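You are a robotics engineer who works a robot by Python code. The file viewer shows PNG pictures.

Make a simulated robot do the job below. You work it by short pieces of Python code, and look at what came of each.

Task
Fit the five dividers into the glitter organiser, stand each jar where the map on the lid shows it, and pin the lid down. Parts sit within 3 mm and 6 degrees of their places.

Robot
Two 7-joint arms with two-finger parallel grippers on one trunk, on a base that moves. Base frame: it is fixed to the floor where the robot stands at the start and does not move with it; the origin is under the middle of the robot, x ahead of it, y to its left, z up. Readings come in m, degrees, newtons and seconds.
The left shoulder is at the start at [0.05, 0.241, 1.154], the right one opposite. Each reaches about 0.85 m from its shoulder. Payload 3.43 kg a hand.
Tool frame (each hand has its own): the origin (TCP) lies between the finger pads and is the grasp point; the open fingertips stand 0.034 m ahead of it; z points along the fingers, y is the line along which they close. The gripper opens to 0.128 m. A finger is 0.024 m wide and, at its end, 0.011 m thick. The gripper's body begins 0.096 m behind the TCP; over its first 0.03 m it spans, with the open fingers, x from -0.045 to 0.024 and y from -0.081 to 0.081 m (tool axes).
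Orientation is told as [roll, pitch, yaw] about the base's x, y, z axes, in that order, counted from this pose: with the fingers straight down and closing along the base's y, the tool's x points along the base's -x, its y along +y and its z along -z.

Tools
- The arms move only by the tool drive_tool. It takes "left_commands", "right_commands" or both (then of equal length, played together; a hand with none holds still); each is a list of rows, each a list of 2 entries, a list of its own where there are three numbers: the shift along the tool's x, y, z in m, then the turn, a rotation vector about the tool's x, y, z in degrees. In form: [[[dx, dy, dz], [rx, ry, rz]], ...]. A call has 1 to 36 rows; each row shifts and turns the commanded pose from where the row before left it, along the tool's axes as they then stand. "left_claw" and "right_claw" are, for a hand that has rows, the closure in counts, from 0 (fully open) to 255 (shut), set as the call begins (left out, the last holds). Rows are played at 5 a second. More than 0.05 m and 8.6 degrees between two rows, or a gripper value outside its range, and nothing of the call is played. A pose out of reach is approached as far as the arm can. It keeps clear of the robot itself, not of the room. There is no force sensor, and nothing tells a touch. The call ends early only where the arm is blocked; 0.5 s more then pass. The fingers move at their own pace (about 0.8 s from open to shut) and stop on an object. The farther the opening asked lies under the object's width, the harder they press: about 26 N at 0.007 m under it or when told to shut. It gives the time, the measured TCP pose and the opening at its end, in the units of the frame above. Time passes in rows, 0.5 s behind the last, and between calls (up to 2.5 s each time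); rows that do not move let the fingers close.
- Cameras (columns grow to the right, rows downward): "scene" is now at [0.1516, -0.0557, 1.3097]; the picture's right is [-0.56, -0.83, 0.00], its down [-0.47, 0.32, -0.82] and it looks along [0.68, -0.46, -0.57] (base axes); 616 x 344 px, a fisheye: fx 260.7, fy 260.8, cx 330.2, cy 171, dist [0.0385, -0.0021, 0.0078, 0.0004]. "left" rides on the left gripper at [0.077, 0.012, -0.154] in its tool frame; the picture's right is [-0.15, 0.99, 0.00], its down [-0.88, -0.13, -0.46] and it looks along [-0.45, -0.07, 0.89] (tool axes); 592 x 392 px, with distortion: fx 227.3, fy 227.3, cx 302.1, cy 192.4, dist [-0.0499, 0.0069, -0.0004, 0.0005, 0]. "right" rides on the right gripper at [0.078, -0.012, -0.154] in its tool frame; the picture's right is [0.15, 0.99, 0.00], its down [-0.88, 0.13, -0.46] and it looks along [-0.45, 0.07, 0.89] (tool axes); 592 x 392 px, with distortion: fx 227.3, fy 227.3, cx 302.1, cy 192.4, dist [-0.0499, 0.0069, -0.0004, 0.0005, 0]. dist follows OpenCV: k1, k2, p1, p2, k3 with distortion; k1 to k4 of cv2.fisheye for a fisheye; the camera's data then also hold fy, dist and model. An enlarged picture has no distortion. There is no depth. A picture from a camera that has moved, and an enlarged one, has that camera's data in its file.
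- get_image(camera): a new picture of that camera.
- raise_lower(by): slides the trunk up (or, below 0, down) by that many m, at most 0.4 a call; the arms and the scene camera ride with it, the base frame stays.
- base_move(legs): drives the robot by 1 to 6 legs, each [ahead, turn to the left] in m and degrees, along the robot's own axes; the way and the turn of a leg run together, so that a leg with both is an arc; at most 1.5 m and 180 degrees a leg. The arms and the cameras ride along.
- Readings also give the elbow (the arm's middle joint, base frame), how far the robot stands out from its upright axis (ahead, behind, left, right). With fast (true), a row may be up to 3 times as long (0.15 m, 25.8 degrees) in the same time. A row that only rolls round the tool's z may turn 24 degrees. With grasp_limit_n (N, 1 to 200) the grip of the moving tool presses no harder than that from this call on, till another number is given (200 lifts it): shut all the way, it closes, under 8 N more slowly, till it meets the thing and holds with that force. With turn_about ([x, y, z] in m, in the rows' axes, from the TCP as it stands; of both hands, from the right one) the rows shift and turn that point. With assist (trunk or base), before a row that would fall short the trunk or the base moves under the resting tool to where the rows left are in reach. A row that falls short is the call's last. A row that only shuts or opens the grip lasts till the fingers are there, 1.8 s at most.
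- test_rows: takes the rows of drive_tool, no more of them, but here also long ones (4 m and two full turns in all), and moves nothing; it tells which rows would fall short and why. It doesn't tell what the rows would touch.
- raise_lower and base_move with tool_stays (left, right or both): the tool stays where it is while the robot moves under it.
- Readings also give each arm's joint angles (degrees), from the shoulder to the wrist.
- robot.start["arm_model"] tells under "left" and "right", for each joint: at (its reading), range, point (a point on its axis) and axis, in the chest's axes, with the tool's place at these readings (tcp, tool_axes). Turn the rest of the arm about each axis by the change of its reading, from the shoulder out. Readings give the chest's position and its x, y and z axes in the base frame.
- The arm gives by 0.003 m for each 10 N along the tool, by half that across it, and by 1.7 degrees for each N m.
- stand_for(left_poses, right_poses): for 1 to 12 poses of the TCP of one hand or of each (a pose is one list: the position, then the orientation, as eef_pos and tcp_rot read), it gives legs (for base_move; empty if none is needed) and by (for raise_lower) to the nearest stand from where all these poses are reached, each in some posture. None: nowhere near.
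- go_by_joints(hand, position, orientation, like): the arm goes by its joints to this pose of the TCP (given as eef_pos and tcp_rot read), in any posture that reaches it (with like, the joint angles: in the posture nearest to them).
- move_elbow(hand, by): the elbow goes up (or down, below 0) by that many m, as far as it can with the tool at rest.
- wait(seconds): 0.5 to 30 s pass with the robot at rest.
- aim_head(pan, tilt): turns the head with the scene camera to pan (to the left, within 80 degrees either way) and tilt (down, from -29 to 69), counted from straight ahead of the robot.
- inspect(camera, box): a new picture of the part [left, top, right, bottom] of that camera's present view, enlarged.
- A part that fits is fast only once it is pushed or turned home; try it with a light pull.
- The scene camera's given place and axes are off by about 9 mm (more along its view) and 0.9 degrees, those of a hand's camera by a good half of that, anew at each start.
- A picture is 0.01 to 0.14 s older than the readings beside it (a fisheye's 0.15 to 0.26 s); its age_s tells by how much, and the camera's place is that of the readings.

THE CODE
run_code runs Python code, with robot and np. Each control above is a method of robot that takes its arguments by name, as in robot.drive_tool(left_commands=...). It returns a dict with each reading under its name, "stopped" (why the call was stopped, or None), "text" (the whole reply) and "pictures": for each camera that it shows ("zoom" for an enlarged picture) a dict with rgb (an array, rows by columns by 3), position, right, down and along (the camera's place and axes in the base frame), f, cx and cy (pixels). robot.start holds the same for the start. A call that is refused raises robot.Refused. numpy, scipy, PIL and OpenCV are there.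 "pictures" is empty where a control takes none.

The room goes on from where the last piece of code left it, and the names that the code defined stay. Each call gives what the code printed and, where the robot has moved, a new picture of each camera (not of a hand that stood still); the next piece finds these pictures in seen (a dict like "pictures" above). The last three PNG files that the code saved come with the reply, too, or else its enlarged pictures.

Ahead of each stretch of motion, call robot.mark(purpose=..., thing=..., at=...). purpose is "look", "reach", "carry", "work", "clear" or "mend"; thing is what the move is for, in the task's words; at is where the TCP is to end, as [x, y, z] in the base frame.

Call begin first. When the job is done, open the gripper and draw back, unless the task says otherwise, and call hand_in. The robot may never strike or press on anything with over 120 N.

Request:
begin()

```text
The code runs in /workdir/runs/start0.
t: 0.0
left_eef_pos: [0.3684, -0.0552, 1.1399]
left_tcp_rot: [-0.1, 0.0, 0.2]
left_opening: 0.1281
left_joint angles: [112.6, 0.9, -74.6, 81.3, -69.0, 107.8, -93.1]
left_elbow: [0.3322, 0.2303, 1.2775]
right_eef_pos: [0.2878, -0.3349, 1.118]
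right_tcp_rot: [-0.1, -0.1, -0.1]
right_opening: 0.1277
right_joint angles: [-0.2, 112.2, 32.7, 123.3, -53.0, 102.0, -135.9]
right_elbow: [0.066, -0.5228, 1.2792]
trunk travel left (down, up): [-0.325, 0.076]
robot x, y, heading: [-0.001, -0.0015, 0.3]
stands out: [0.414, 0.28, 0.296, 0.597]
chest position: [0.0002, -0.0009, 1.1548]
chest axes: [[1.0, 0.0, 0.0], [0.0, 1.0, 0.0], [0.0, 0.0, 1.0]]
head pan, tilt: [-34.4, 34.6]
at 0 s; pictures: scene, right, left
```

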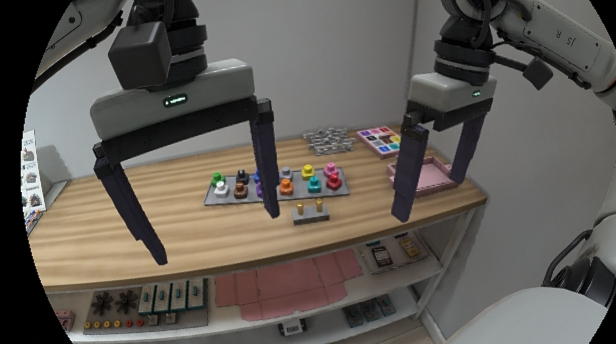

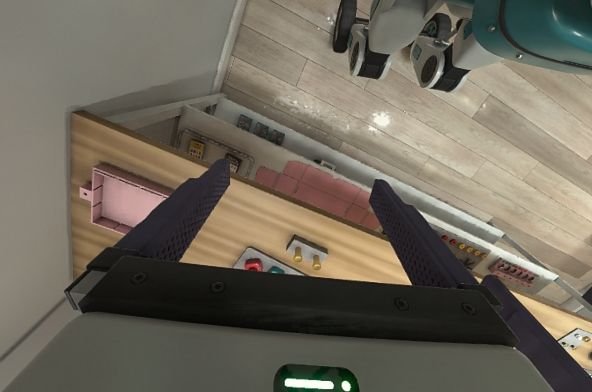

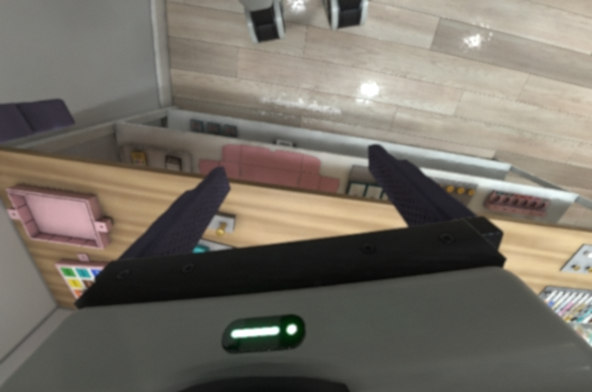

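```python
import pprint
print({k:(v if k not in('pictures','text') else None) for k,v in robot.start.items()})
for c,p in robot.start['pictures'].items():
    print(c,{k:v for k,v in p.items() if k!='rgb'})
from PIL import Image
for i,b in enumerate([[195,150,360,230],[295,110,420,185],[375,140,480,215]]):
    r=robot.inspect(camera='scene',box=b)
    p=r['pictures']['zoom']
    print(p['rgb'].shape,{k:v for k,v in p.items() if k!='rgb'})
    Image.fromarray(p['rgb']).save(f'z{i}.png')
print(r['text'])
```

```text
{'stopped': None, 'text': None, 't': 0.0, 'left_eef_pos': [0.3684, -0.0552, 1.1399], 'left_tcp_rot': [-0.1, 0.0, 0.2], 'left_opening': 0.1281, 'left_joint angles': [112.6, 0.9, -74.6, 81.3, -69.0, 107.8, -93.1], 'left_elbow': [0.3322, 0.2303, 1.2775], 'right_eef_pos': [0.2878, -0.3349, 1.118], 'right_tcp_rot': [-0.1, -0.1, -0.1], 'right_opening': 0.1277, 'right_joint angles': [-0.2, 112.2, 32.7, 123.3, -53.0, 102.0, -135.9], 'right_elbow': [0.066, -0.5228, 1.2792], 'trunk travel left (down, up)': [-0.325, 0.076], 'robot x, y, heading': [-0.001, -0.0015, 0.3], 'stands out': [0.414, 0.28, 0.296, 0.597], 'chest position': [0.0002, -0.0009, 1.1548], 'chest axes': [[1.0, 0.0, 0.0], [0.0, 1.0, 0.0], [0.0, 0.0, 1.0]], 'head pan, tilt': [-34.4, 34.6], 'pictures': None, 'arm_model': {'left': {'at': [112.58, 0.92, -74.63, 81.34, -68.95, 107.77, -93.1], 'range': [[-66.0, 170.0], [-23.0, 147.0], [-147.0, 147.0], [2.0, 144.0], [-164.0, 164.0], [-115.0, 115.0], [-172.0, 172.0]], 'point': [[0.05, 0.1767, 0.0], [0.05, 0.2411, 0.0], [0.1359, 0.2427, 0.0357], [0.3344, 0.2269, 0.124], [0.358, 0.1388, 0.1602], [0.3687, -0.0551, 0.2226], [0.3687, -0.0551, 0.1676]], 'axis': [[0.0, -1.0, 0.0], [-0.384, 0.0, 0.9233], [-0.9232, -0.0161, -0.384], [0.3742, -0.2651, -0.8886], [-0.0525, 0.9507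, -0.3057], [0.9985, 0.0551, -0.0001], [0.0001, 0.0005, 1.0]], 'slides': [False, False, False, False, False, False, False], 'tcp': [0.3687, -0.0552, -0.0134], 'tool_axes': [[-1.0, -0.001, 0.0001], [-0.001, 1.0, -0.0005], [-0.0001, -0.0005, -1.0]]}, 'right': {'at': [-0.22, 112.16, 32.69, 123.35, -53.03, 101.96, -135.94], 'range': [[-66.0, 170.0], [-23.0, 147.0], [-147.0, 147.0], [2.0, 144.0], [-164.0, 164.0], [-115.0, 115.0], [-172.0, 172.0]], 'point': [[0.05, -0.1768, 0.0], [0.05, -0.2412, 0.0], [0.0501, -0.3273, 0.0351], [0.0673, -0.5242, 0.1269], [0.1442, -0.4722, 0.1586], [0.2878, -0.3336, 0.2009], [0.2878, -0.3336, 0.1459]], 'axis': [[0.0, -1.0, 0.0], [-1.0, 0.0, 0.0039], [0.0015, -0.9261, 0.3772], [-0.537, 0.3175, 0.7815], [0.7039, 0.6793, 0.2077], [-0.6944, 0.7196, 0.0], [0.0004, 0.0003, -1.0]], 'slides': [False, False, False, False, False, False, False], 'tcp': [0.2879, -0.3335, -0.0351], 'tool_axes': [[-1.0, 0.0013, -0.0004], [0.0013, 1.0, 0.0003], [0.0004, 0.0003, -1.0]]}}}
scene {'position': array([ 0.1516, -0.0557,  1.3097]), 'right': array([-0.5643, -0.8256,  0.    ]), 'down': array([-0.4688,  0.3204, -0.8231]), 'along': array([ 0.6796, -0.4645, -0.5679]), 'f': 260.7, 'cx': 330.2, 'cy': 171.0, 'fy': 260.8, 'dist': array([ 0.0385, -0.0021,  0.0078,  0.0004]), 'model': 'fisheye', 'age_s': 0.183}
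right {'position': array([ 0.2096, -0.3452,  1.273 ]), 'right': array([-1.445e-01,  9.895e-01, -1.000e-04]), 'down': array([0.8801, 0.1286, 0.4569]), 'along': array([ 0.4521,  0.0659, -0.8895]), 'f': 227.3, 'cx': 302.1, 'cy': 192.4, 'fy': 227.3, 'dist': array([-0.0499,  0.0069, -0.0004,  0.0005,  0.    ]), 'model': 'radial', 'age_s': 0.041}
left {'position': array([ 0.2918, -0.0431,  1.2944]), 'right': array([ 1.451e-01,  9.894e-01, -9.000e-04]), 'down': array([ 0.8803, -0.1287,  0.4565]), 'along': array([ 0.4516, -0.0671, -0.8897]), 'f': 227.3, 'cx': 302.1, 'cy': 192.4, 'fy': 227.3, 'dist': array([-0.0499,  0.0069, -0.0004,  0.0005,  0.    ]), 'model': 'radial', 'age_s': 0.028}
(616, 616, 3) {'position': array([ 0.1516, -0.0557,  1.3097]), 'right': array([-0.5643, -0.8256,  0.    ]), 'down': array([-0.4688,  0.3204, -0.8231]), 'along': array([ 0.6796, -0.4645, -0.5679]), 'f': 892.9, 'cx': 511.7, 'cy': 235.4, 'age_s': 0.183}
(616, 616, 3) {'position': array([ 0.1516, -0.0557,  1.3097]), 'right': array([-0.5643, -0.8256,  0.    ]), 'down': array([-0.4688,  0.3204, -0.8231]), 'along': array([ 0.6796, -0.4645, -0.5679]), 'f': 1229.9, 'cx': 169.3, 'cy': 425.2, 'age_s': 0.183}
(616, 616, 3) {'position': array([ 0.1516, -0.0557,  1.3097]), 'right': array([-0.5643, -0.8256,  0.    ]), 'down': array([-0.4688,  0.3204, -0.8231]), 'along': array([ 0.6796, -0.4645, -0.5679]), 'f': 1311.2, 'cx': -227.7, 'cy': 270.8, 'age_s': 0.183}
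5.03 times; it has an f, cx and cy of its own
at 0 s; pictures: z0.png, z1.png, z2.png
```

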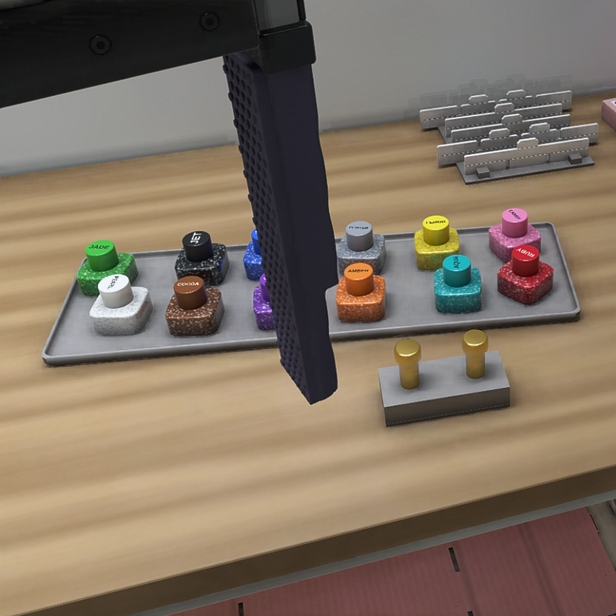

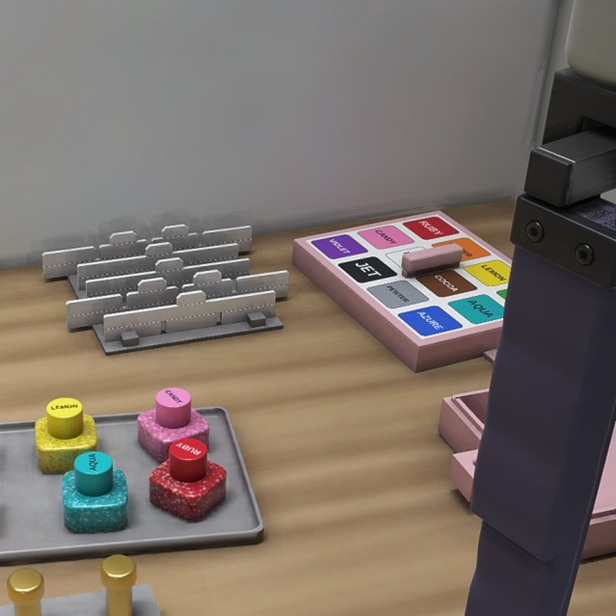

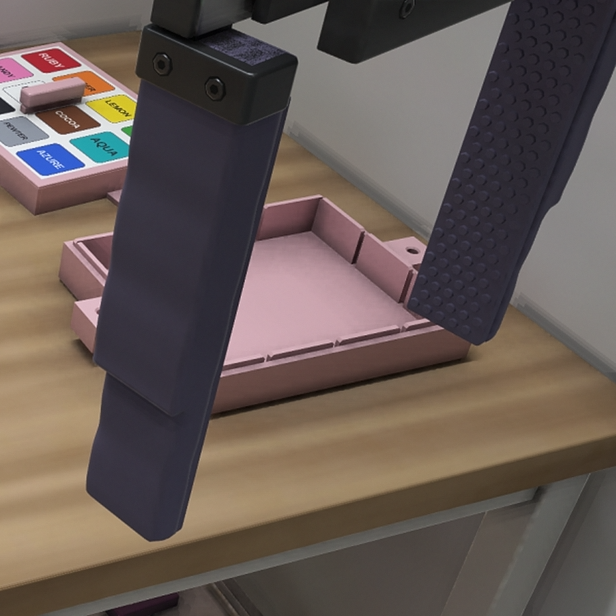

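```python
r=robot.inspect(camera='left',box=[0,150,160,310]); p=r['pictures']['zoom']; Image.fromarray(p['rgb']).save('z0.png'); ZL=p
r=robot.inspect(camera='right',box=[60,120,200,260]); p=r['pictures']['zoom']; Image.fromarray(p['rgb']).save('z1.png'); ZR=p
r=robot.inspect(camera='scene',box=[298,115,358,160]); p=r['pictures']['zoom']; Image.fromarray(p['rgb']).save('z2.png'); ZD=p
for p in (ZL,ZR,ZD): print(p['rgb'].shape,{k:v for k,v in p.items() if k!='rgb'})
```

```text
(393, 592, 3) {'position': array([ 0.2918, -0.0431,  1.2944]), 'right': array([ 1.451e-01,  9.894e-01, -9.000e-04]), 'down': array([ 0.8803, -0.1287,  0.4565]), 'along': array([ 0.4516, -0.0671, -0.8897]), 'f': 512.7, 'cx': 753.4, 'cy': 102.9, 'age_s': 0.028}
(393, 592, 3) {'position': array([ 0.2096, -0.3452,  1.273 ]), 'right': array([-1.445e-01,  9.895e-01, -1.000e-04]), 'down': array([0.8801, 0.1286, 0.4569]), 'along': array([ 0.4521,  0.0659, -0.8895]), 'f': 601.1, 'cx': 772.1, 'cy': 202.5, 'age_s': 0.041}
(616, 616, 3) {'position': array([ 0.1516, -0.0557,  1.3097]), 'right': array([-0.5643, -0.8256,  0.    ]), 'down': array([-0.4688,  0.3204, -0.8231]), 'along': array([ 0.6796, -0.4645, -0.5679]), 'f': 2298.0, 'cx': 327.3, 'cy': 607.7, 'age_s': 0.183}
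at 0 s; pictures: z0.png, z1.png, z2.png
```

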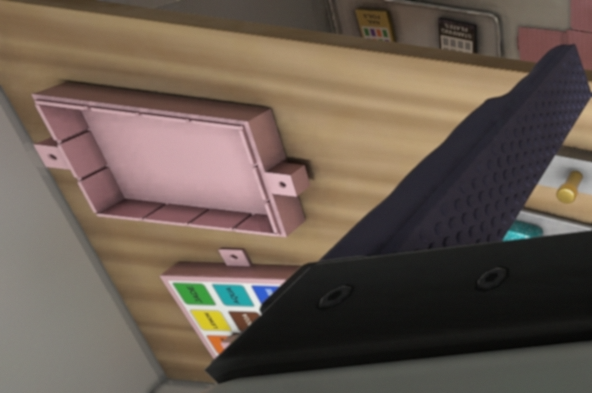

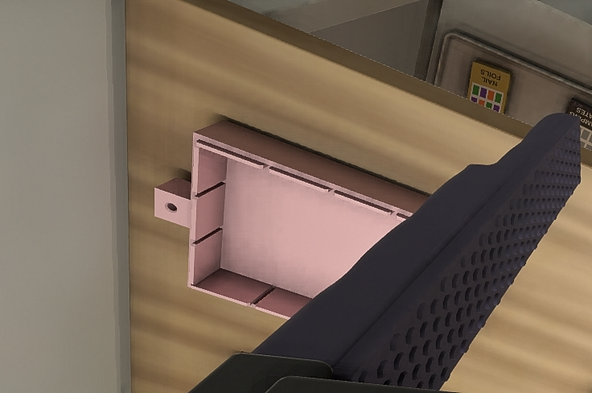

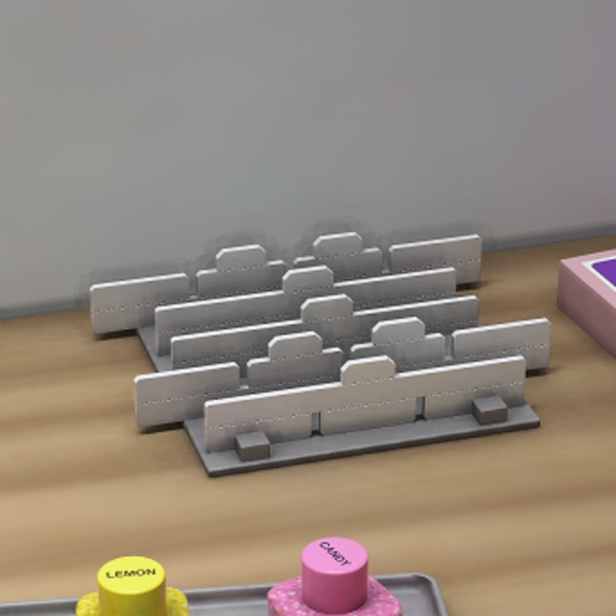

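```python
import cv2
from scipy.spatial.transform import Rotation as Rot
from scipy.optimize import least_squares
np.set_printoptions(precision=4,suppress=True,linewidth=150)
def camR(p): 
    M=np.array([p['right'],p['down'],p['along']],float).T
    u,s,vt=np.linalg.svd(M); return u@vt
def Kof(p): return np.array([[p['f'],0,p['cx']],[0,p.get('fy',p['f']),p['cy']],[0,0,1.]])
def normpt(p,uv):
    uv=np.array(uv,float).reshape(-1,1,2); K=Kof(p)
    if p.get('model')=='fisheye': return cv2.fisheye.undistortPoints(uv,K,np.array(p['dist'],float)).reshape(-1,2)
    if p.get('model')=='radial': return cv2.undistortPointsIter(uv,K,np.array(p['dist'],float),None,None,(3,50,1e-9)).reshape(-1,2)
    return (uv.reshape(-1,2)-[p['cx'],p['cy']])/p['f']
def ray(p,uv):
    n=normpt(p,uv)[0]; d=camR(p)@np.array([n[0],n[1],1]); return np.array(p['position'],float),d/np.linalg.norm(d)
def onz(p,uv,z):
    o,d=ray(p,uv); return o+d*(z-o[2])/d[2]
def tri(*obs):
    A=np.zeros((3,3));b=np.zeros(3);rs=[ray(p,uv) for p,uv in obs]
    for o,d in rs:
        M=np.eye(3)-np.outer(d,d);A+=M;b+=M@o
    X=np.linalg.solve(A,b)
    return X,np.array([np.linalg.norm(np.cross(X-o,d)) for o,d in rs])
def proj(p,X):
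    X=np.array(X,float).reshape(-1,3); c=(X-p['position'])@camR(p); K=Kof(p)
    if p.get('model')=='fisheye': return cv2.fisheye.projectPoints(c.reshape(-1,1,3),np.zeros(3),np.zeros(3),K,np.array(p['dist'],float))[0].reshape(-1,2)
    if p.get('model')=='radial': return cv2.projectPoints(c,np.zeros(3),np.zeros(3),K,np.array(p['dist'],float))[0].reshape(-1,2)
    return c[:,:2]/c[:,2:]*p['f']+[p['cx'],p['cy']]
S0=robot.start['pictures']['scene']
def mk(f,cx,cy): return dict(position=S0['position'],right=S0['right'],down=S0['down'],along=S0['along'],f=f,cx=cx,cy=cy)
Za=mk(892.9,511.7,235.4);Zb=mk(1229.9,169.3,425.2);Zc=mk(1311.2,-227.7,270.8)
print('hole-',tri((ZL,(53,156)),(ZR,(172,207)),(Zc,(413,250))))
print('far-',tri((ZL,(98,216)),(ZR,(189,287)),(Zc,(322,196))))
print('near-',tri((ZL,(33,95)),(ZR,(193,133))))
print('far+',tri((ZL,(287,234)),(Zc,(64,241))))
R0=robot.start['pictures']['right'];L0=robot.start['pictures']['left']
print('pin',tri((R0,(298,259)),(Za,(475,338)),(ZL,(566,193))))
print('pin',tri((R0,(316,266)),(Za,(407,347))))
print('ruby',tri((R0,(252,266)),(Za,(525,254))))
```

```text
hole- (array([ 0.4655, -0.736 ,  0.8868]), array([0.0068, 0.0079, 0.0091]))
far- (array([ 0.5352, -0.7433,  0.8877]), array([0.0061, 0.0082, 0.0092]))
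near- (array([ 0.4022, -0.706 ,  0.8911]), array([0.0056, 0.0056]))
far+ (array([ 0.5533, -0.5228,  0.9212]), array([0.0023, 0.0023]))
pin (array([ 0.5855, -0.2999,  0.8686]), array([0.0047, 0.0171, 0.0171]))
pin (array([ 0.5803, -0.2593,  0.894 ]), array([0.002, 0.002]))
ruby (array([ 0.6396, -0.4064,  0.8695]), array([0.0065, 0.0065]))
at 0 s; pictures: none, as the robot has not moved
```

```python
zt=0.86
print('table corner',tri((R0,(72,111)),(S0,(489,198))))
for z in (0.84,0.86):
  print(z)
  for n,uv in dict(corner=(489,198),e1=(300,247),e2=(100,281),bk1=(200,150),bk2=(100,170),bkc=(402,124),r=(450,165)).items(): print(n,onz(S0,uv,z))
  print('R',onz(R0,(72,111),z),onz(R0,(300,208),z),onz(R0,(560,318),z),onz(R0,(72,270),z))
  print('L',onz(L0,(5,149),z),onz(L0,(300,191),z),onz(L0,(580,231),z),onz(L0,(58,309),z))
print('floor corner', onz(R0,(222,92),0),onz(R0,(248,5),0),onz(L0,(170,104),0),onz(L0,(162,5),0), onz(S0,(420,318),0),onz(S0,(440,340),0))
print('wheel',onz(R0,(368,78),0.05),onz(R0,(440,90),0.05))
for n,uv in dict(a=(105,355),b=(283,325),c=(42,255),d=(252,228),lid1=(293,238),lid2=(418,350),lid3=(440,208)).items(): print(n,onz(Zb,uv,0.87))
for n,uv in dict(a=(42,360),b=(580,316),c=(548,224),d=(80,257)).items(): print(n,onz(Za,uv,0.865))
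```

```text
table corner (array([ 0.3265, -0.7902,  0.8194]), array([0.0002, 0.0002]))
0.84
corner [ 0.319  -0.7593  0.84  ]
e1 [ 0.501  -0.2112  0.84  ]
e2 [0.6418 0.2783 0.84  ]
bk1 [ 1.1225 -0.0993  0.84  ]
bk2 [1.2626 0.3501 0.84  ]
bkc [ 0.8385 -0.9156  0.84  ]
r [ 0.507  -0.8081  0.84  ]
R [ 0.3214 -0.7699  0.84  ] [ 0.4689 -0.3121  0.84  ] [0.7687 0.5965 0.84  ] [ 0.7625 -0.9113  0.84  ]
L [ 0.3222 -0.7088  0.84  ] [ 0.5183 -0.0815  0.84  ] [0.7428 0.6331 0.84  ] [ 0.8389 -0.9506  0.84  ]
0.86
corner [ 0.3119 -0.7294  0.86  ]
e1 [ 0.4861 -0.2046  0.86  ]
e2 [0.6209 0.2641 0.86  ]
bk1 [ 1.0812 -0.0974  0.86  ]
bk2 [1.2153 0.3329 0.86  ]
bkc [ 0.8092 -0.879   0.86  ]
r [ 0.4918 -0.776   0.86  ]
R [ 0.3162 -0.7503  0.86  ] [ 0.4569 -0.3136  0.86  ] [0.7429 0.553  0.86  ] [ 0.737  -0.8852  0.86  ]
L [ 0.3209 -0.6795  0.86  ] [ 0.5083 -0.0798  0.86  ] [0.723  0.6034 0.86  ] [ 0.8148 -0.9106  0.86  ]
floor corner [ 0.3364 -0.7479  0.    ] [-0.0527 -0.632   0.    ] [ 0.3093 -0.7746  0.    ] [-0.1166 -0.645  -0.    ] [ 0.3322 -0.7498  0.    ] [ 0.1725 -0.7387  0.    ]
wheel [ 0.1656 -0.0278  0.05  ] [0.1596 0.3467 0.05  ]
a [ 0.7727 -0.4268  0.87  ]
b [ 0.736  -0.5534  0.87  ]
c [ 0.9292 -0.4658  0.87  ]
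d [ 0.8747 -0.6321  0.87  ]
lid1 [ 0.8413 -0.6481  0.87  ]
lid2 [ 0.6564 -0.6088  0.87  ]
lid3 [ 0.8157 -0.7871  0.87  ]
a [ 0.745  -0.0462  0.865 ]
b [ 0.563  -0.4011  0.865 ]
c [ 0.6803 -0.4563  0.865 ]
d [ 0.8636 -0.0993  0.865 ]
at 0 s; pictures: none, as the robot has not moved
```

```python
def save(p,n,s=2):
    a=p['rgb'] if isinstance(p,dict) else p
    Image.fromarray(a).resize((int(a.shape[1]*s),int(a.shape[0]*s)),Image.LANCZOS).save(n)
save(S0,'a.png');save(R0,'b.png');save(L0,'c.png')
```

```text
at 0 s; pictures: a.png, b.png, c.png
```

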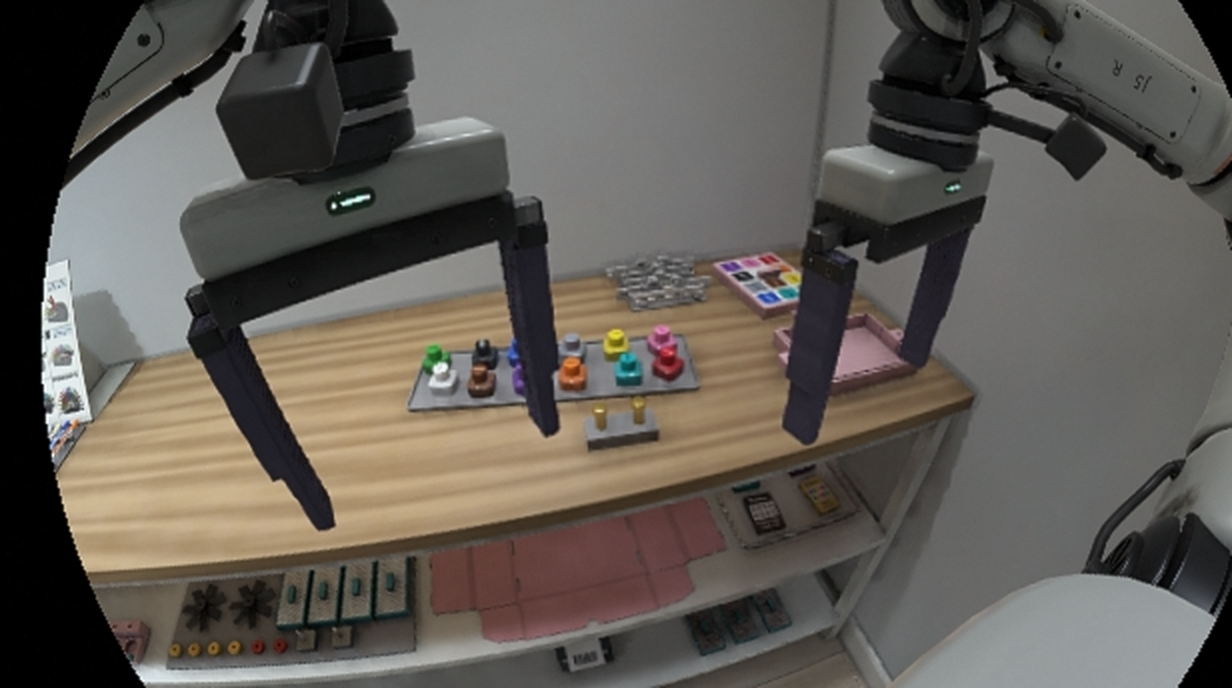

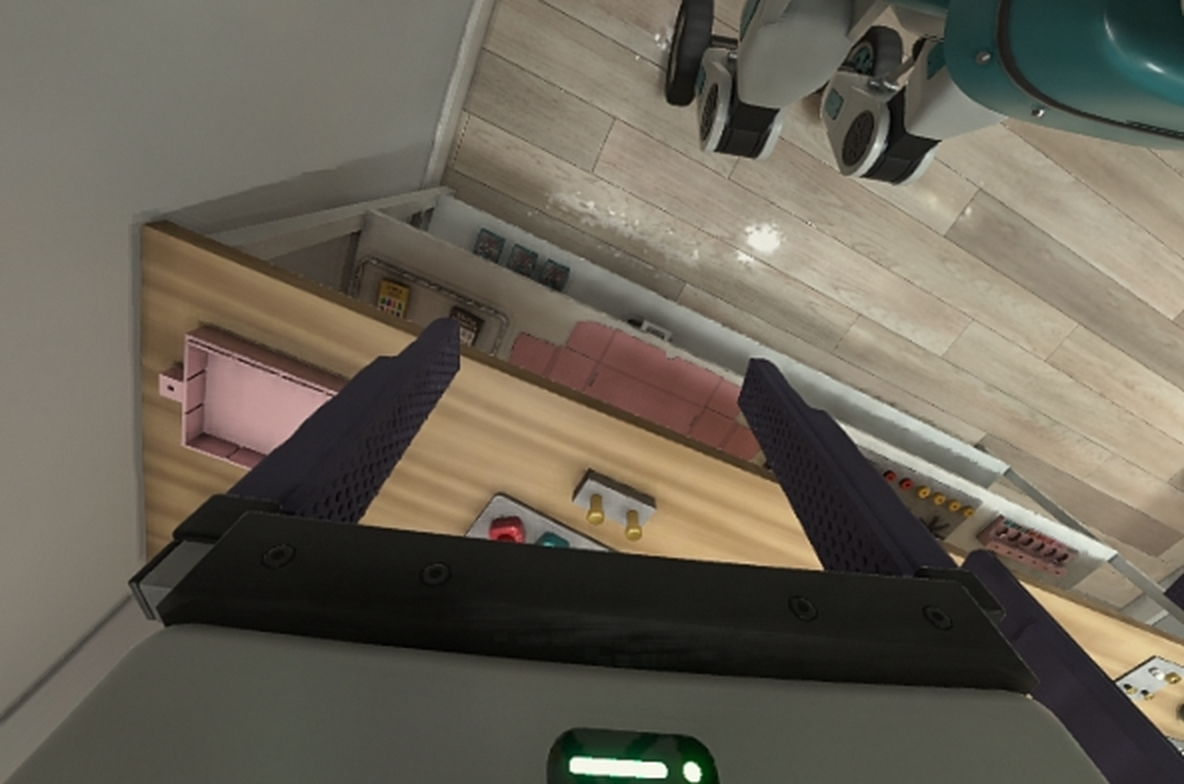

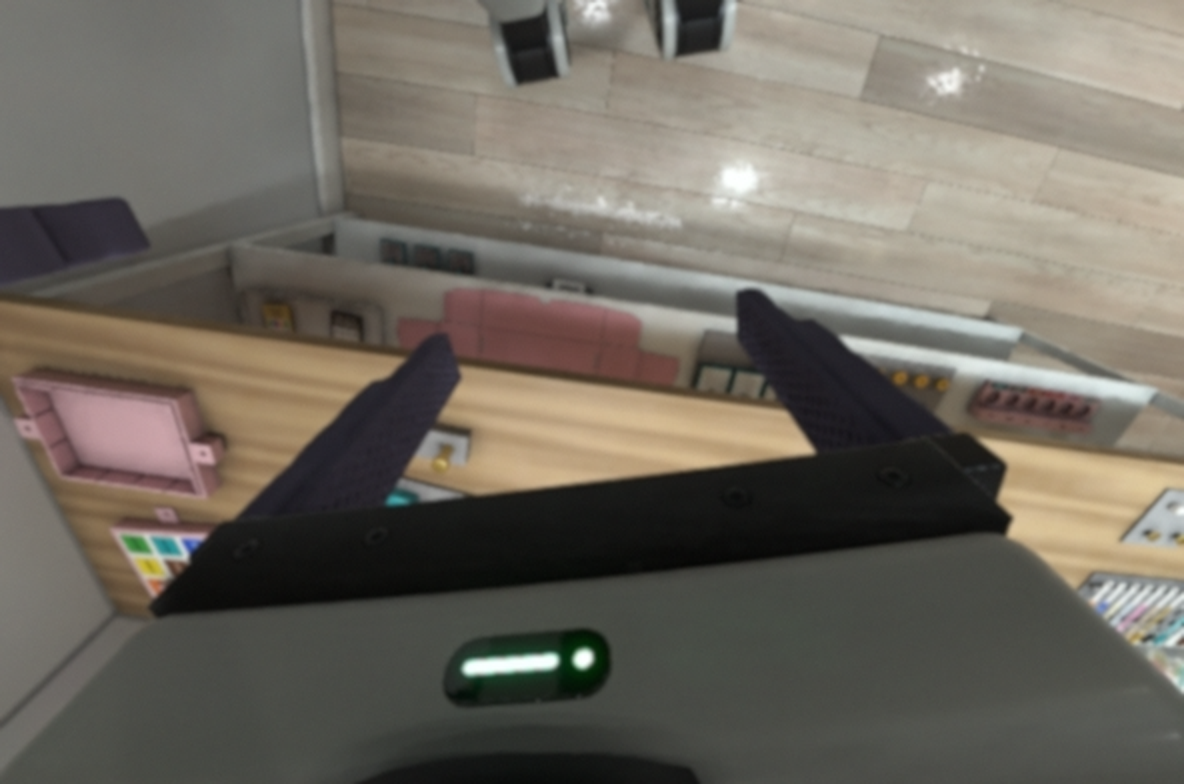

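```python
def zoom(cam,box,name=None,s=1):
    p=robot.inspect(camera=cam,box=[int(b) for b in box])['pictures']['zoom']
    if name: save(p,name,s)
    return p
ZR2=zoom('right',[320,0,500,120],'a.png',1.5)
ZL2=zoom('left',[220,0,400,120],'b.png',1.5)
ZS2=zoom('scene',[350,120,410,165],'c.png',1.5)
```

```text
at 0 s; pictures: a.png, b.png, c.png
```

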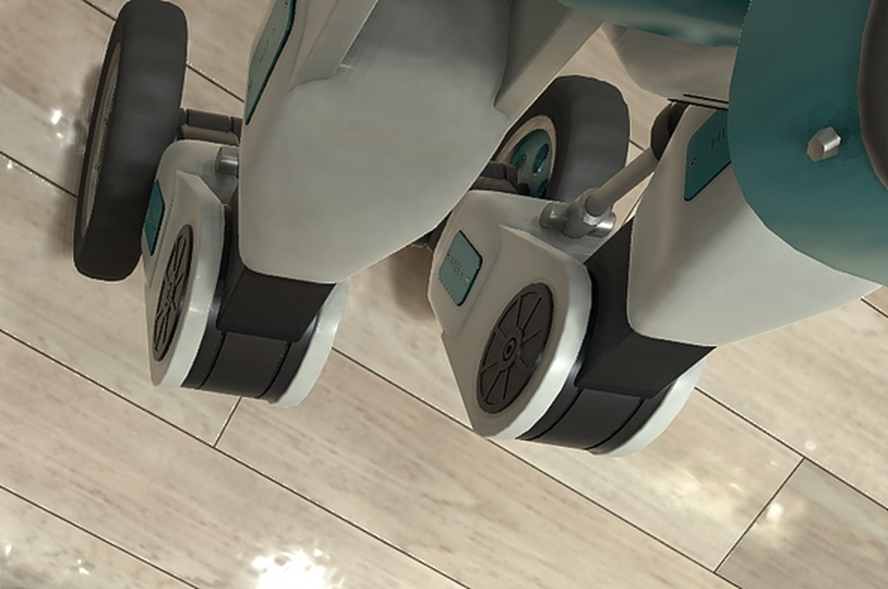

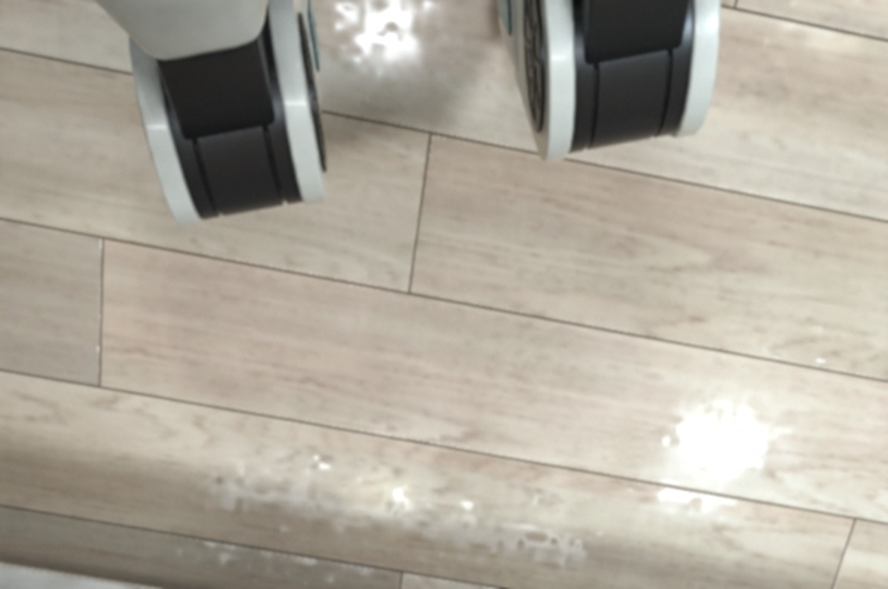

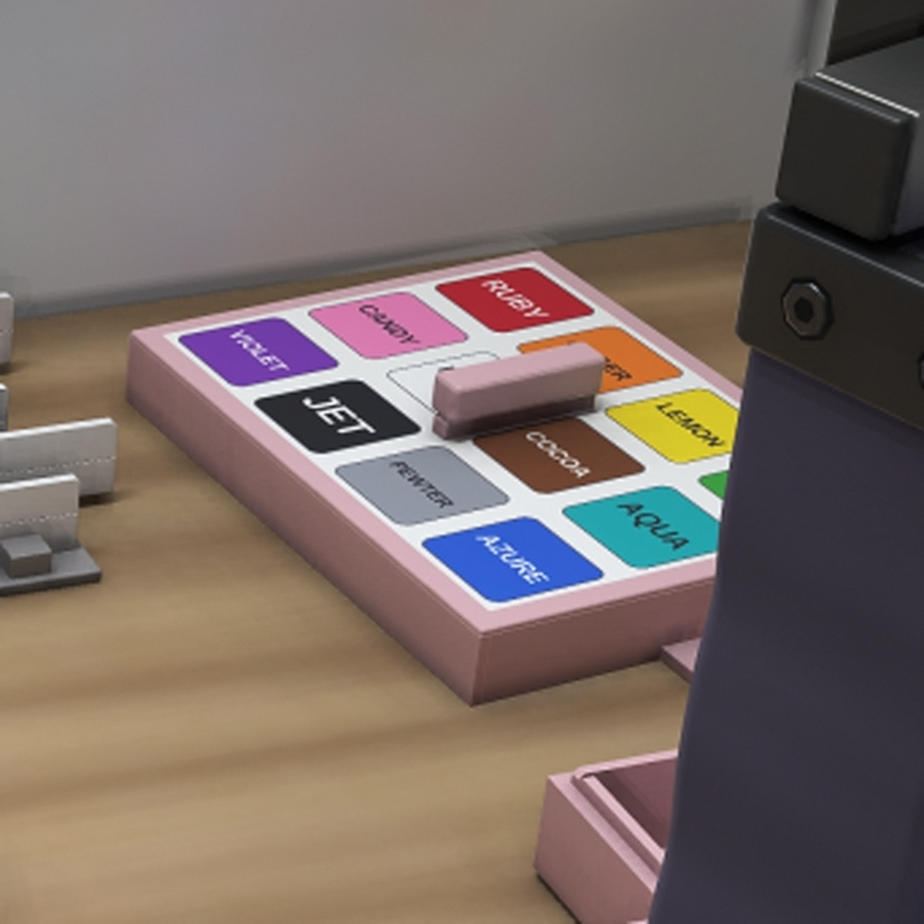

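```python
f=lambda *a:np.array(a)/1.5
print(tri((ZR2,f(216,331)),(ZL2,f(185,137))),tri((ZR2,f(309,339)),(ZL2,f(274,122))))
print(tri((ZR2,f(578,388)),(ZL2,f(587,62))),tri((ZR2,f(671,397)),(ZL2,f(680,47))))
print('front',tri((ZR2,f(165,388)),(ZL2,f(188,222))),tri((ZR2,f(610,456)),(ZL2,f(690,135))))
print('wheel',onz(ZR2,f(105,282),0.1),onz(ZR2,f(80,270),0.1),onz(ZR2,f(130,3),0.19),onz(ZR2,f(590,78),0.18))
print('floor joint',tri((ZR2,f(803,458)),(ZL2,f(431,134))),tri((ZR2,f(716,571)),(ZL2,f(411,293))), onz(ZR2,f(803,458),0),onz(ZL2,f(431,134),0),onz(ZR2,f(716,571),0),onz(ZL2,f(411,293),0))
print(onz(ZL2,f(0,218),0),onz(ZL2,f(888,380),0))
print('azure',tri((ZS2,f(515,560)),(ZL,(266,293))),'aqua',tri((ZS2,f(650,525)),(ZL,(232,294))))
for z in (0.85,0.87,0.89):
  a,b,c=[onz(ZS2,f(*q),z) for q in ((133,331),(482,634),(540,251))]; print(z,a,b,c,np.linalg.norm(a-b),np.linalg.norm(a-c), np.degrees(np.arctan2(*(a-b)[1::-1])), np.degrees(np.arctan2(*(a-c)[1::-1])))
  a,b,c,d=[onz(ZL,q,z) for q in ((33,95),(251,116),(287,234),(98,216))]; print('  org',a,b,c,d,np.linalg.norm(a-b),np.linalg.norm(c-d),np.linalg.norm(a-d),np.linalg.norm(b-c))
  a,d=[onz(ZR,q,z) for q in ((193,133),(189,287))]; print('  orgR',a,d,np.linalg.norm(a-d))
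```

```text
(array([ 0.1403, -0.1617,  0.4897]), array([0.0056, 0.0056])) (array([ 0.1401, -0.1034,  0.5023]), array([0.0023, 0.0023]))
(array([0.1402, 0.0872, 0.5009]), array([0.0038, 0.0038])) (array([0.1411, 0.1394, 0.5187]), array([0.0003, 0.0003]))
front (array([ 0.177 , -0.1779,  0.4425]), array([0.0055, 0.0055])) (array([0.1758, 0.1614, 0.4445]), array([0.0026, 0.0026]))
wheel [ 0.089 -0.193  0.1  ] [ 0.0827 -0.2195  0.1   ] [-0.0962 -0.2275  0.19  ] [-0.1076  0.1735  0.18  ]
floor joint (array([ 0.2004, -0.0215,  0.854 ]), array([0.0168, 0.0168])) (array([ 0.2447, -0.0349,  0.8568]), array([0.018, 0.018])) [0.1314 0.6522 0.    ] [0.0727 0.0129 0.    ] [0.2627 0.6147 0.    ] [ 0.2052 -0.0265  0.    ]
[ 0.0777 -0.4369  0.    ] [0.3622 0.4795 0.    ]
azure (array([ 0.6098, -0.5669,  0.9328]), array([0.0038, 0.0038])) aqua (array([ 0.6154, -0.6166,  0.9229]), array([0.0034, 0.0034]))
0.85 [ 0.8702 -0.6748  0.85  ] [ 0.6817 -0.6374  0.85  ] [ 0.8421 -0.8164  0.85  ] 0.19216843419863255 0.1443200351873526 -11.24089627054412 78.7936037332128
  org [ 0.408  -0.7654  0.85  ] [ 0.4599 -0.57    0.85  ] [ 0.6053 -0.6187  0.85  ] [ 0.5514 -0.8104  0.85  ] 0.20219171396115587 0.19915420826910618 0.15035899708939812 0.1532961732388059
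  orgR [ 0.4294 -0.7502  0.85  ] [ 0.5767 -0.7942  0.85  ] 0.15368549868218082
0.87 [ 0.8389 -0.6479  0.87  ] [ 0.6586 -0.612   0.87  ] [ 0.8121 -0.7833  0.87  ] 0.18380783231920528 0.13804115612764623 -11.24089627054411 78.79360373321276
  org [ 0.4028 -0.7329  0.87  ] [ 0.4524 -0.5463  0.87  ] [ 0.5912 -0.5928  0.87  ] [ 0.5398 -0.7759  0.87  ] 0.19309217687919572 0.19019137261343072 0.14359216553721996 0.14639715554128993
  orgR [ 0.419  -0.7311  0.87  ] [ 0.5593 -0.773   0.87  ] 0.1464190448437797
0.89 [ 0.8076 -0.6209  0.89  ] [ 0.6356 -0.5867  0.89  ] [ 0.782  -0.7502  0.89  ] 0.17544723043977825 0.13176227706793983 -11.240896270544082 78.7936037332128
  org [ 0.3975 -0.7004  0.89  ] [ 0.4448 -0.5225  0.89  ] [ 0.5771 -0.5669  0.89  ] [ 0.5281 -0.7413  0.89  ] 0.18399263979723546 0.1812285369577554 0.13682533398504193 0.13949813784377385
  orgR [ 0.4086 -0.7119  0.89  ] [ 0.5419 -0.7517  0.89  ] 0.13915259100537877
at 0 s; pictures: none, as the robot has not moved
```

```python
AM=robot.start['arm_model']
def fk(hand,q):
    m=AM[hand]; R=np.eye(3); t=np.zeros(3); pts=[]; axs=[]
    for i in range(7):
        a=np.array(m['axis'][i]);a=a/np.linalg.norm(a); p=np.array(m['point'][i])
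        pts.append(R@p+t); axs.append(R@a)
        Ri=Rot.from_rotvec(a*np.radians(q[i]-m['at'][i])).as_matrix()
        t=R@(p-Ri@p)+t; R=R@Ri
    return R@np.array(m['tcp'])+t, R@np.array(m['tool_axes']).T, np.array(pts), np.array(axs)
def ik(hand,P,R,q0,w=1e-4):
    rg=np.array(AM[hand]['range']); q0=np.clip(q0,rg[:,0]+1.1,rg[:,1]-1.1)
    def res(q):
        p,r,_,_=fk(hand,q)
        return np.r_[(p-P)*10,Rot.from_matrix(r@R.T).as_rotvec(),w*(q-q0)]
    s=least_squares(res,q0,bounds=(rg[:,0]+1,rg[:,1]-1),max_nfev=60)
    return s.x,np.linalg.norm(s.fun[:6])
RZ=lambda d:Rot.from_euler('z',d,degrees=True).as_matrix()
DOWN=np.diag([-1.,1,-1])
def Rtool(rpy): return Rot.from_euler('xyz',rpy,degrees=True).as_matrix()@DOWN
def rpy_of(R): return Rot.from_matrix(R@DOWN).as_euler('xyz',degrees=True)
BA=-17.5
def uv2b(u,v,z=0): return RZ(BA)@np.array([u,v,z])
def b2uv(p): return RZ(-BA)@np.array(p)
ZL3=zoom('left',[0,175,115,255],'a.png',1.5)
for z in (0.82,0.84):
    print([b2uv(onz(ZD,q,z)) for q in ((0,322),(560,250),(210,476),(540,425))])
    print([b2uv(onz(ZD,q,z+0.03)) for q in ((90,284),(481,235),(135,375),(551,318),(205,402),(524,356))])
tg=dict(far=(1.065,-0.24,0.90,-90),near=(0.9,-0.26,0.9,-90),orgL=(0.67,-0.47,0.90,-90),orgS=(0.67,-0.52,0.90,0),orgS2=(0.62,-0.40,0.90,0),lid=(0.945,-0.464,0.9,-90),jar1=(0.85,0.17,0.9,0),jar2=(0.76,0.15,0.9,0),jar3=(0.72,-0.18,0.9,0),pin=(0.64,-0.09,0.9,0))
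def evalstand(hand,u0,v0,h,zc=1.155,dy=0):
    q=np.array(AM[hand]['at'])
    for n,(u,v,z,yaw) in tg.items():
        P=RZ(-h)@np.array([u-u0,v-v0,z-zc]); R=Rtool([0,0,yaw-h+dy])
        best=None
        for qs in (q,np.array([30,60,0,90,-60,80,0.]),np.array([0,90,0,90,-80,90,-90.]),np.array([0,90,0,90,-80,90,90.])):
            s,e=ik(hand,P,R,qs)
            if best is None or e<best[1]-1e-3: best=(s,e)
        q=best[0]; el=RZ(h)@fk(hand,q)[2][3]+[u0,v0,zc]
        print(n,np.round(q),round(best[1],3),el)
evalstand('left',0.26,-0.22,-60)
```

```text
[array([ 1.1045, -0.1367,  0.82  ]), array([ 1.1001, -0.4097,  0.82  ]), array([ 0.9454, -0.1949,  0.82  ]), array([ 0.9451, -0.3392,  0.82  ])]
[array([ 1.071 , -0.1733,  0.85  ]), array([ 1.0678, -0.3561,  0.85  ]), array([ 0.984 , -0.1738,  0.85  ]), array([ 0.9816, -0.3568,  0.85  ]), array([ 0.9538, -0.1958,  0.85  ]), array([ 0.9528, -0.3334,  0.85  ])]
[array([ 1.066 , -0.1314,  0.84  ]), array([ 1.0618, -0.3933,  0.84  ]), array([ 0.9134, -0.1872,  0.84  ]), array([ 0.9131, -0.3257,  0.84  ])]
[array([ 1.0314, -0.1661,  0.87  ]), array([ 1.0284, -0.3409,  0.87  ]), array([ 0.9482, -0.1665,  0.87  ]), array([ 0.9459, -0.3416,  0.87  ]), array([ 0.9193, -0.1877,  0.87  ]), array([ 0.9184, -0.3192,  0.87  ])]
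far [  55.   64.  -25.   44. -124.  101.  118.] 0.0 [ 0.796  -0.114   1.0893]
near [ 41.  94. -47. 100. -88.  84. 157.] 0.0 [0.7656 0.007  1.1685]
orgL [  52.   43.  -45.  113. -110.  114. -156.] 0.0 [ 0.7656 -0.2094  1.0203]
orgS [  56.   35.  -48.  102. -114.  114.  -69.] 0.0 [ 0.7512 -0.2541  1.0215]
orgS2 [  46.   50.  -44.  131. -105.  114.  -53.] 0.0 [ 0.7717 -0.1684  1.0187]
lid [  60.   41.  -28.   57. -133.  109.  146.] 0.0 [ 0.7731 -0.2319  1.0524]
jar1 [  24.  133. -107.   86.  -16.   45.  150.] 0.001 [0.6575 0.0511 1.3341]
jar2 [  24.  145. -112.  107.  -18.   34.  147.] 0.0 [0.6093 0.0448 1.374 ]
jar3 [ 37. 126. -61. 143. -85.  57. -97.] 0.006 [0.6716 0.0688 1.2968]
pin [  56.  146.  -90.  143.  -71.   62. -132.] 0.294 [0.556  0.1291 1.2917]
at 0 s; pictures: a.png
```

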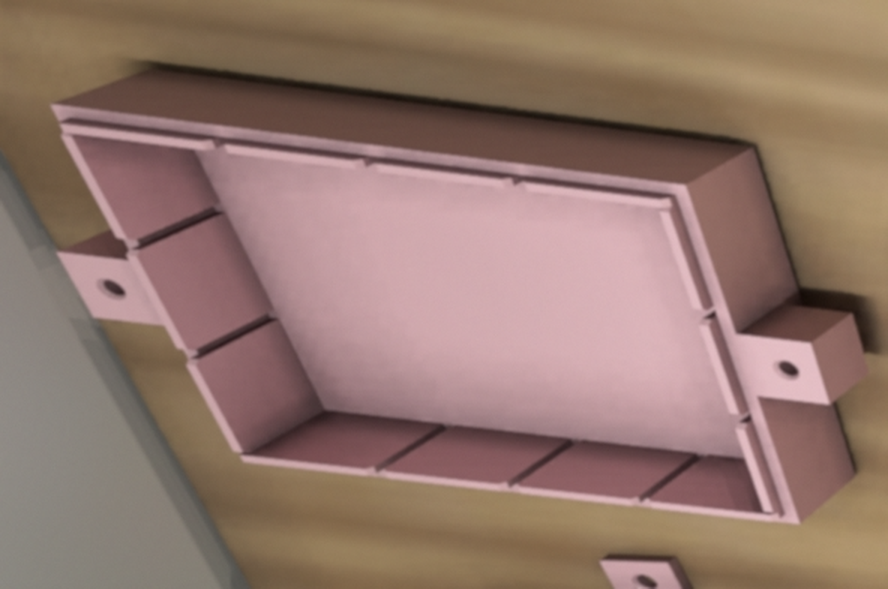

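```python
A=zoom('right',[0,270,130,370],'a.png',1.5)
B=zoom('left',[0,270,130,370],'b.png',1.5)
C=zoom('scene',[380,0,460,130],'c.png',1.5)
```

```text
at 0 s; pictures: a.png, b.png, c.png
```

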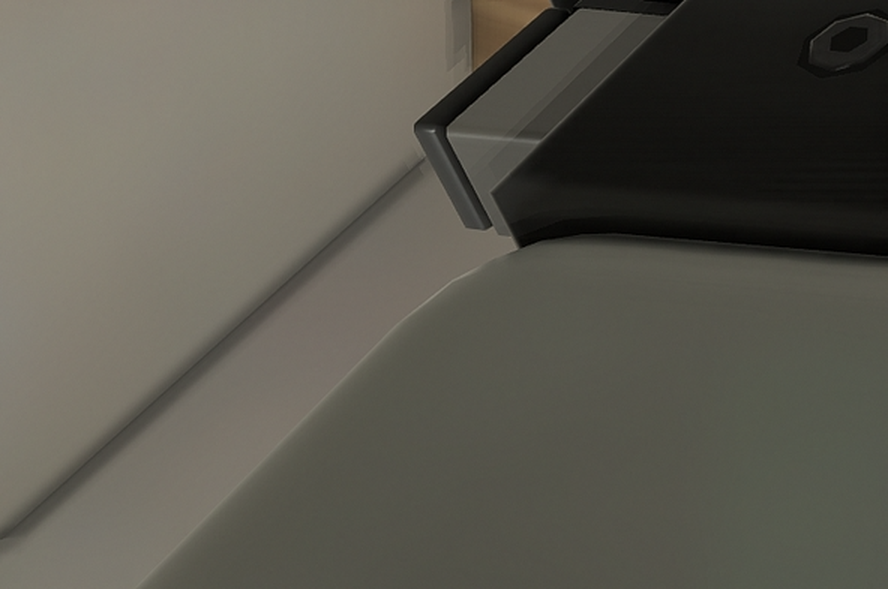

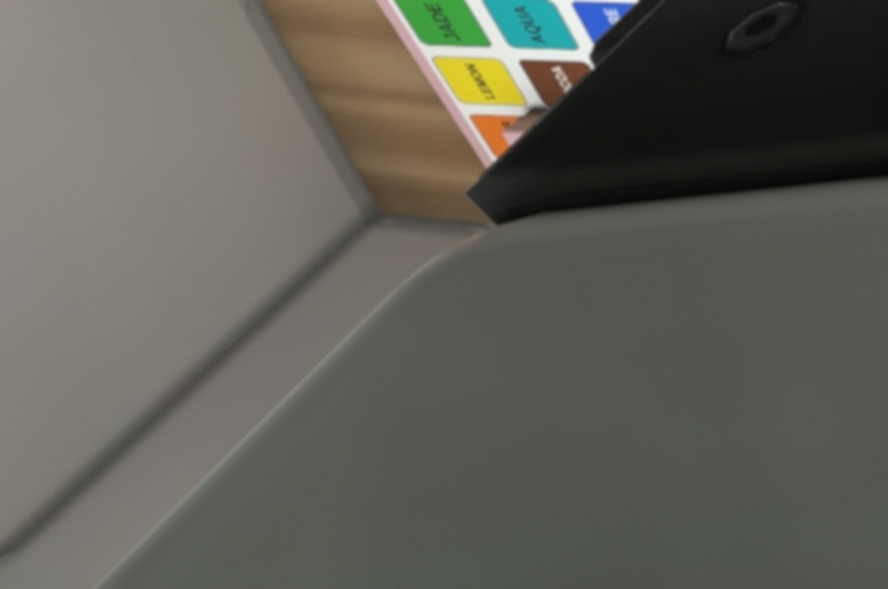

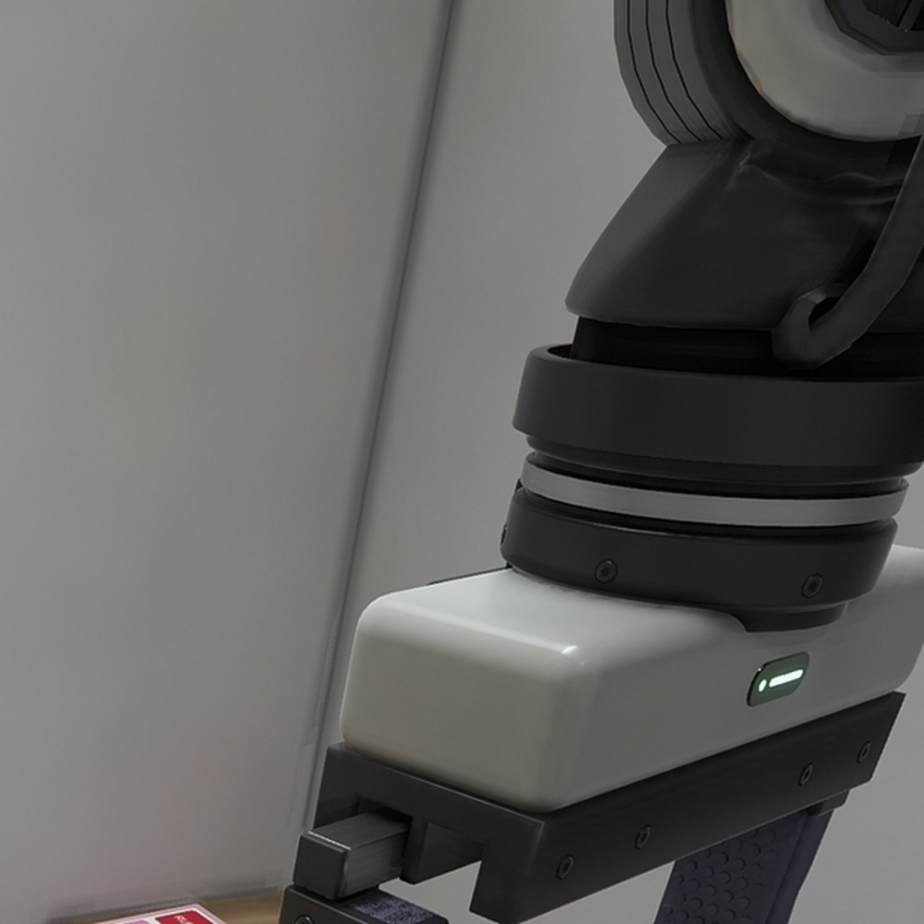

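```python
def az(p,uv):
    o,d=ray(p,uv); o=b2uv(o);d=b2uv(d); return o[:2],d[:2]/np.linalg.norm(d[:2])
Ls=[az(A,f(420,160)),az(A,f(5,537)),az(B,f(368,215)),az(B,f(5,552)),az(C,f(455,5)),az(C,f(340,640))]
for o,d in Ls: print(o,np.degrees(np.arctan2(d[1],d[0])),[round(o[0]+d[0]*(v-o[1])/d[1],3) for v in (-0.64,-0.66,-0.68)])
for z in (0.82,0.83,0.84,0.85): print(z,b2uv(onz(B,f(381,212),z)),b2uv(onz(B,f(262,5),z)),b2uv(onz(B,f(480,222),z)),b2uv(onz(A,f(471,40),z)),b2uv(onz(R0,(72,111),z)),b2uv(onz(L0,(5,149),z)),b2uv(onz(L0,(300,191),z)))
print('floor',[b2uv(x) for x in (onz(R0,(222,92),0),onz(R0,(248,5),0),onz(L0,(170,104),0),onz(L0,(162,5),0))])
```

```text
[ 0.3037 -0.2662] -25.33573733950629 [np.float64(1.093), np.float64(1.135), np.float64(1.178)]
[ 0.3037 -0.2662] -25.314771209451667 [np.float64(1.094), np.float64(1.136), np.float64(1.179)]
[0.2913 0.0466] -41.82829667782781 [np.float64(1.058), np.float64(1.081), np.float64(1.103)]
[0.2913 0.0466] -41.71065127593631 [np.float64(1.062), np.float64(1.084), np.float64(1.107)]
[ 0.1613 -0.0075] -34.306970310535334 [np.float64(1.088), np.float64(1.118), np.float64(1.147)]
[ 0.1613 -0.0075] -34.24814807015966 [np.float64(1.09), np.float64(1.12), np.float64(1.149)]
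0.82 [ 1.1039 -0.6755  0.82  ] [ 0.9219 -0.6773  0.82  ] [ 1.1044 -0.6169  0.82  ] [ 1.0585 -0.6544  0.82  ] [ 0.5489 -0.6548  0.82  ] [ 0.5305 -0.6066  0.82  ] [0.5288 0.0795 0.82  ]
0.83 [ 1.0868 -0.6603  0.83  ] [ 0.9086 -0.6621  0.83  ] [ 1.0872 -0.6029  0.83  ] [ 1.0419 -0.6459  0.83  ] [ 0.5435 -0.6462  0.83  ] [ 0.5255 -0.5928  0.83  ] [0.5238 0.0788 0.83  ]
0.84 [ 1.0697 -0.6451  0.84  ] [ 0.8953 -0.6468  0.84  ] [ 1.0701 -0.5889  0.84  ] [ 1.0252 -0.6373  0.84  ] [ 0.5381 -0.6377  0.84  ] [ 0.5204 -0.5791  0.84  ] [0.5188 0.0781 0.84  ]
0.85 [ 1.0526 -0.6299  0.85  ] [ 0.882  -0.6315  0.85  ] [ 1.053  -0.5749  0.85  ] [ 1.0085 -0.6287  0.85  ] [ 0.5326 -0.6291  0.85  ] [ 0.5154 -0.5653  0.85  ] [0.5138 0.0774 0.85  ]
floor [array([ 0.5457, -0.6121,  0.    ]), array([ 0.1398, -0.6186,  0.    ]), array([ 0.5279, -0.6458,  0.    ]), array([ 0.0828, -0.6502, -0.    ])]
at 0 s; pictures: none, as the robot has not moved
```

```python
ST={k:v for k,v in robot.start.items() if k not in ('pictures','arm_model')}
LOG=[]
def upd(r):
    for k,v in r.items():
        if k not in ('pictures',): ST[k]=v
    LOG.append({k:v for k,v in ST.items()})
    return r
def pose(h='left'): return np.array(ST[h+'_eef_pos'],float),Rtool(ST[h+'_tcp_rot'])
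def rows_from(P0,R0_,pts):
    rows=[];P,R=P0,R0_
    for P1,R1 in pts:
        rows.append([(R.T@(P1-P)).tolist(),Rot.from_matrix(R.T@R1).as_rotvec(degrees=True).tolist()]);P,R=P1,R1
    return rows
q0=np.array(AM['right']['at'])
qh,e=ik('right',np.array([0.0,-0.345,0.43-1.155]),Rtool([0,0,-20]),np.array([-25,14,0,55,-90,0,-90.]),w=1e-3)
print(qh,e,fk('right',qh)[2][[3,5]]+[0,0,1.155])
qh2,e=ik('right',np.array([0.0,-0.345,0.43-1.155]),Rtool([0,0,-20]),np.array([-25,14,0,55,0,25,-160.]),w=1e-3)
print(qh2,e,fk('right',qh2)[2][[3,5]]+[0,0,1.155])
for s in np.linspace(0,1,9):
    p,R,pts,_=fk('right',q0+(qh2-q0)*s); print(b2uv(p+[0,0,1.155]),b2uv(pts[3]+[0,0,1.155]),b2uv(pts[5]+[0,0,1.155]))
P,R=pose('right')
print(robot.test_rows(right_commands=rows_from(P,R,[(np.array([0.0,-0.345,0.43]),Rtool([0,0,-20]))]))['text'])
```

```text
[ -41.7046   29.9545  -20.0266   76.6784 -163.       28.0106 -139.9844] 0.016845961176717272 [[-0.1169 -0.3901  0.9395]
 [ 0.0008 -0.3491  0.6658]]
[ -44.572    14.7253    1.5494   76.4671 -155.9758   32.9612 -171.    ] 0.02386885345680528 [[-0.1461 -0.3206  0.9275]
 [-0.0012 -0.3508  0.6657]]
[ 0.3749 -0.2315  1.1199] [ 0.2218 -0.4797  1.2819] [ 0.3748 -0.2316  1.3559]
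[ 0.4485 -0.2386  1.0706] [ 0.2342 -0.4974  1.2162] [ 0.431  -0.2865  1.301 ]
[ 0.5071 -0.2652  0.9975] [ 0.2298 -0.5056  1.1481] [ 0.4695 -0.3384  1.2186]
[ 0.5363 -0.305   0.8992] [ 0.2087 -0.5038  1.0826] [ 0.4816 -0.3819  1.1155]
[ 0.5243 -0.3473  0.7834] [ 0.1728 -0.4919  1.0245] [ 0.4618 -0.4121  1.0015]
[ 0.4668 -0.3798  0.6643] [ 0.1251 -0.47    0.9777] [ 0.4087 -0.4247  0.8885]
[ 0.3688 -0.392   0.5579] [ 0.0699 -0.4385  0.9452] [ 0.3257 -0.4168  0.7886]
[ 0.2424 -0.3764  0.4772] [ 0.0121 -0.398   0.9284] [ 0.2206 -0.3867  0.712 ]
[ 0.1038 -0.3294  0.4298] [-0.0429 -0.3496  0.9275] [ 0.1043 -0.3349  0.6657]
right hand would fall short: row 1 (row 1: joint 4, 6 at its end (1 is at the shoulder); short by 0.618 m and 17.0 degrees; no clear posture reaches the last pose from here; it does with the base -0.1 m ahead and 0.0 to the left; it does with the tool turned by [14.0, 6.0, 0.0] degrees about the base axes; with assist the robot looks for a place from which the rows are in reach)
at 0 s; pictures: scene
```

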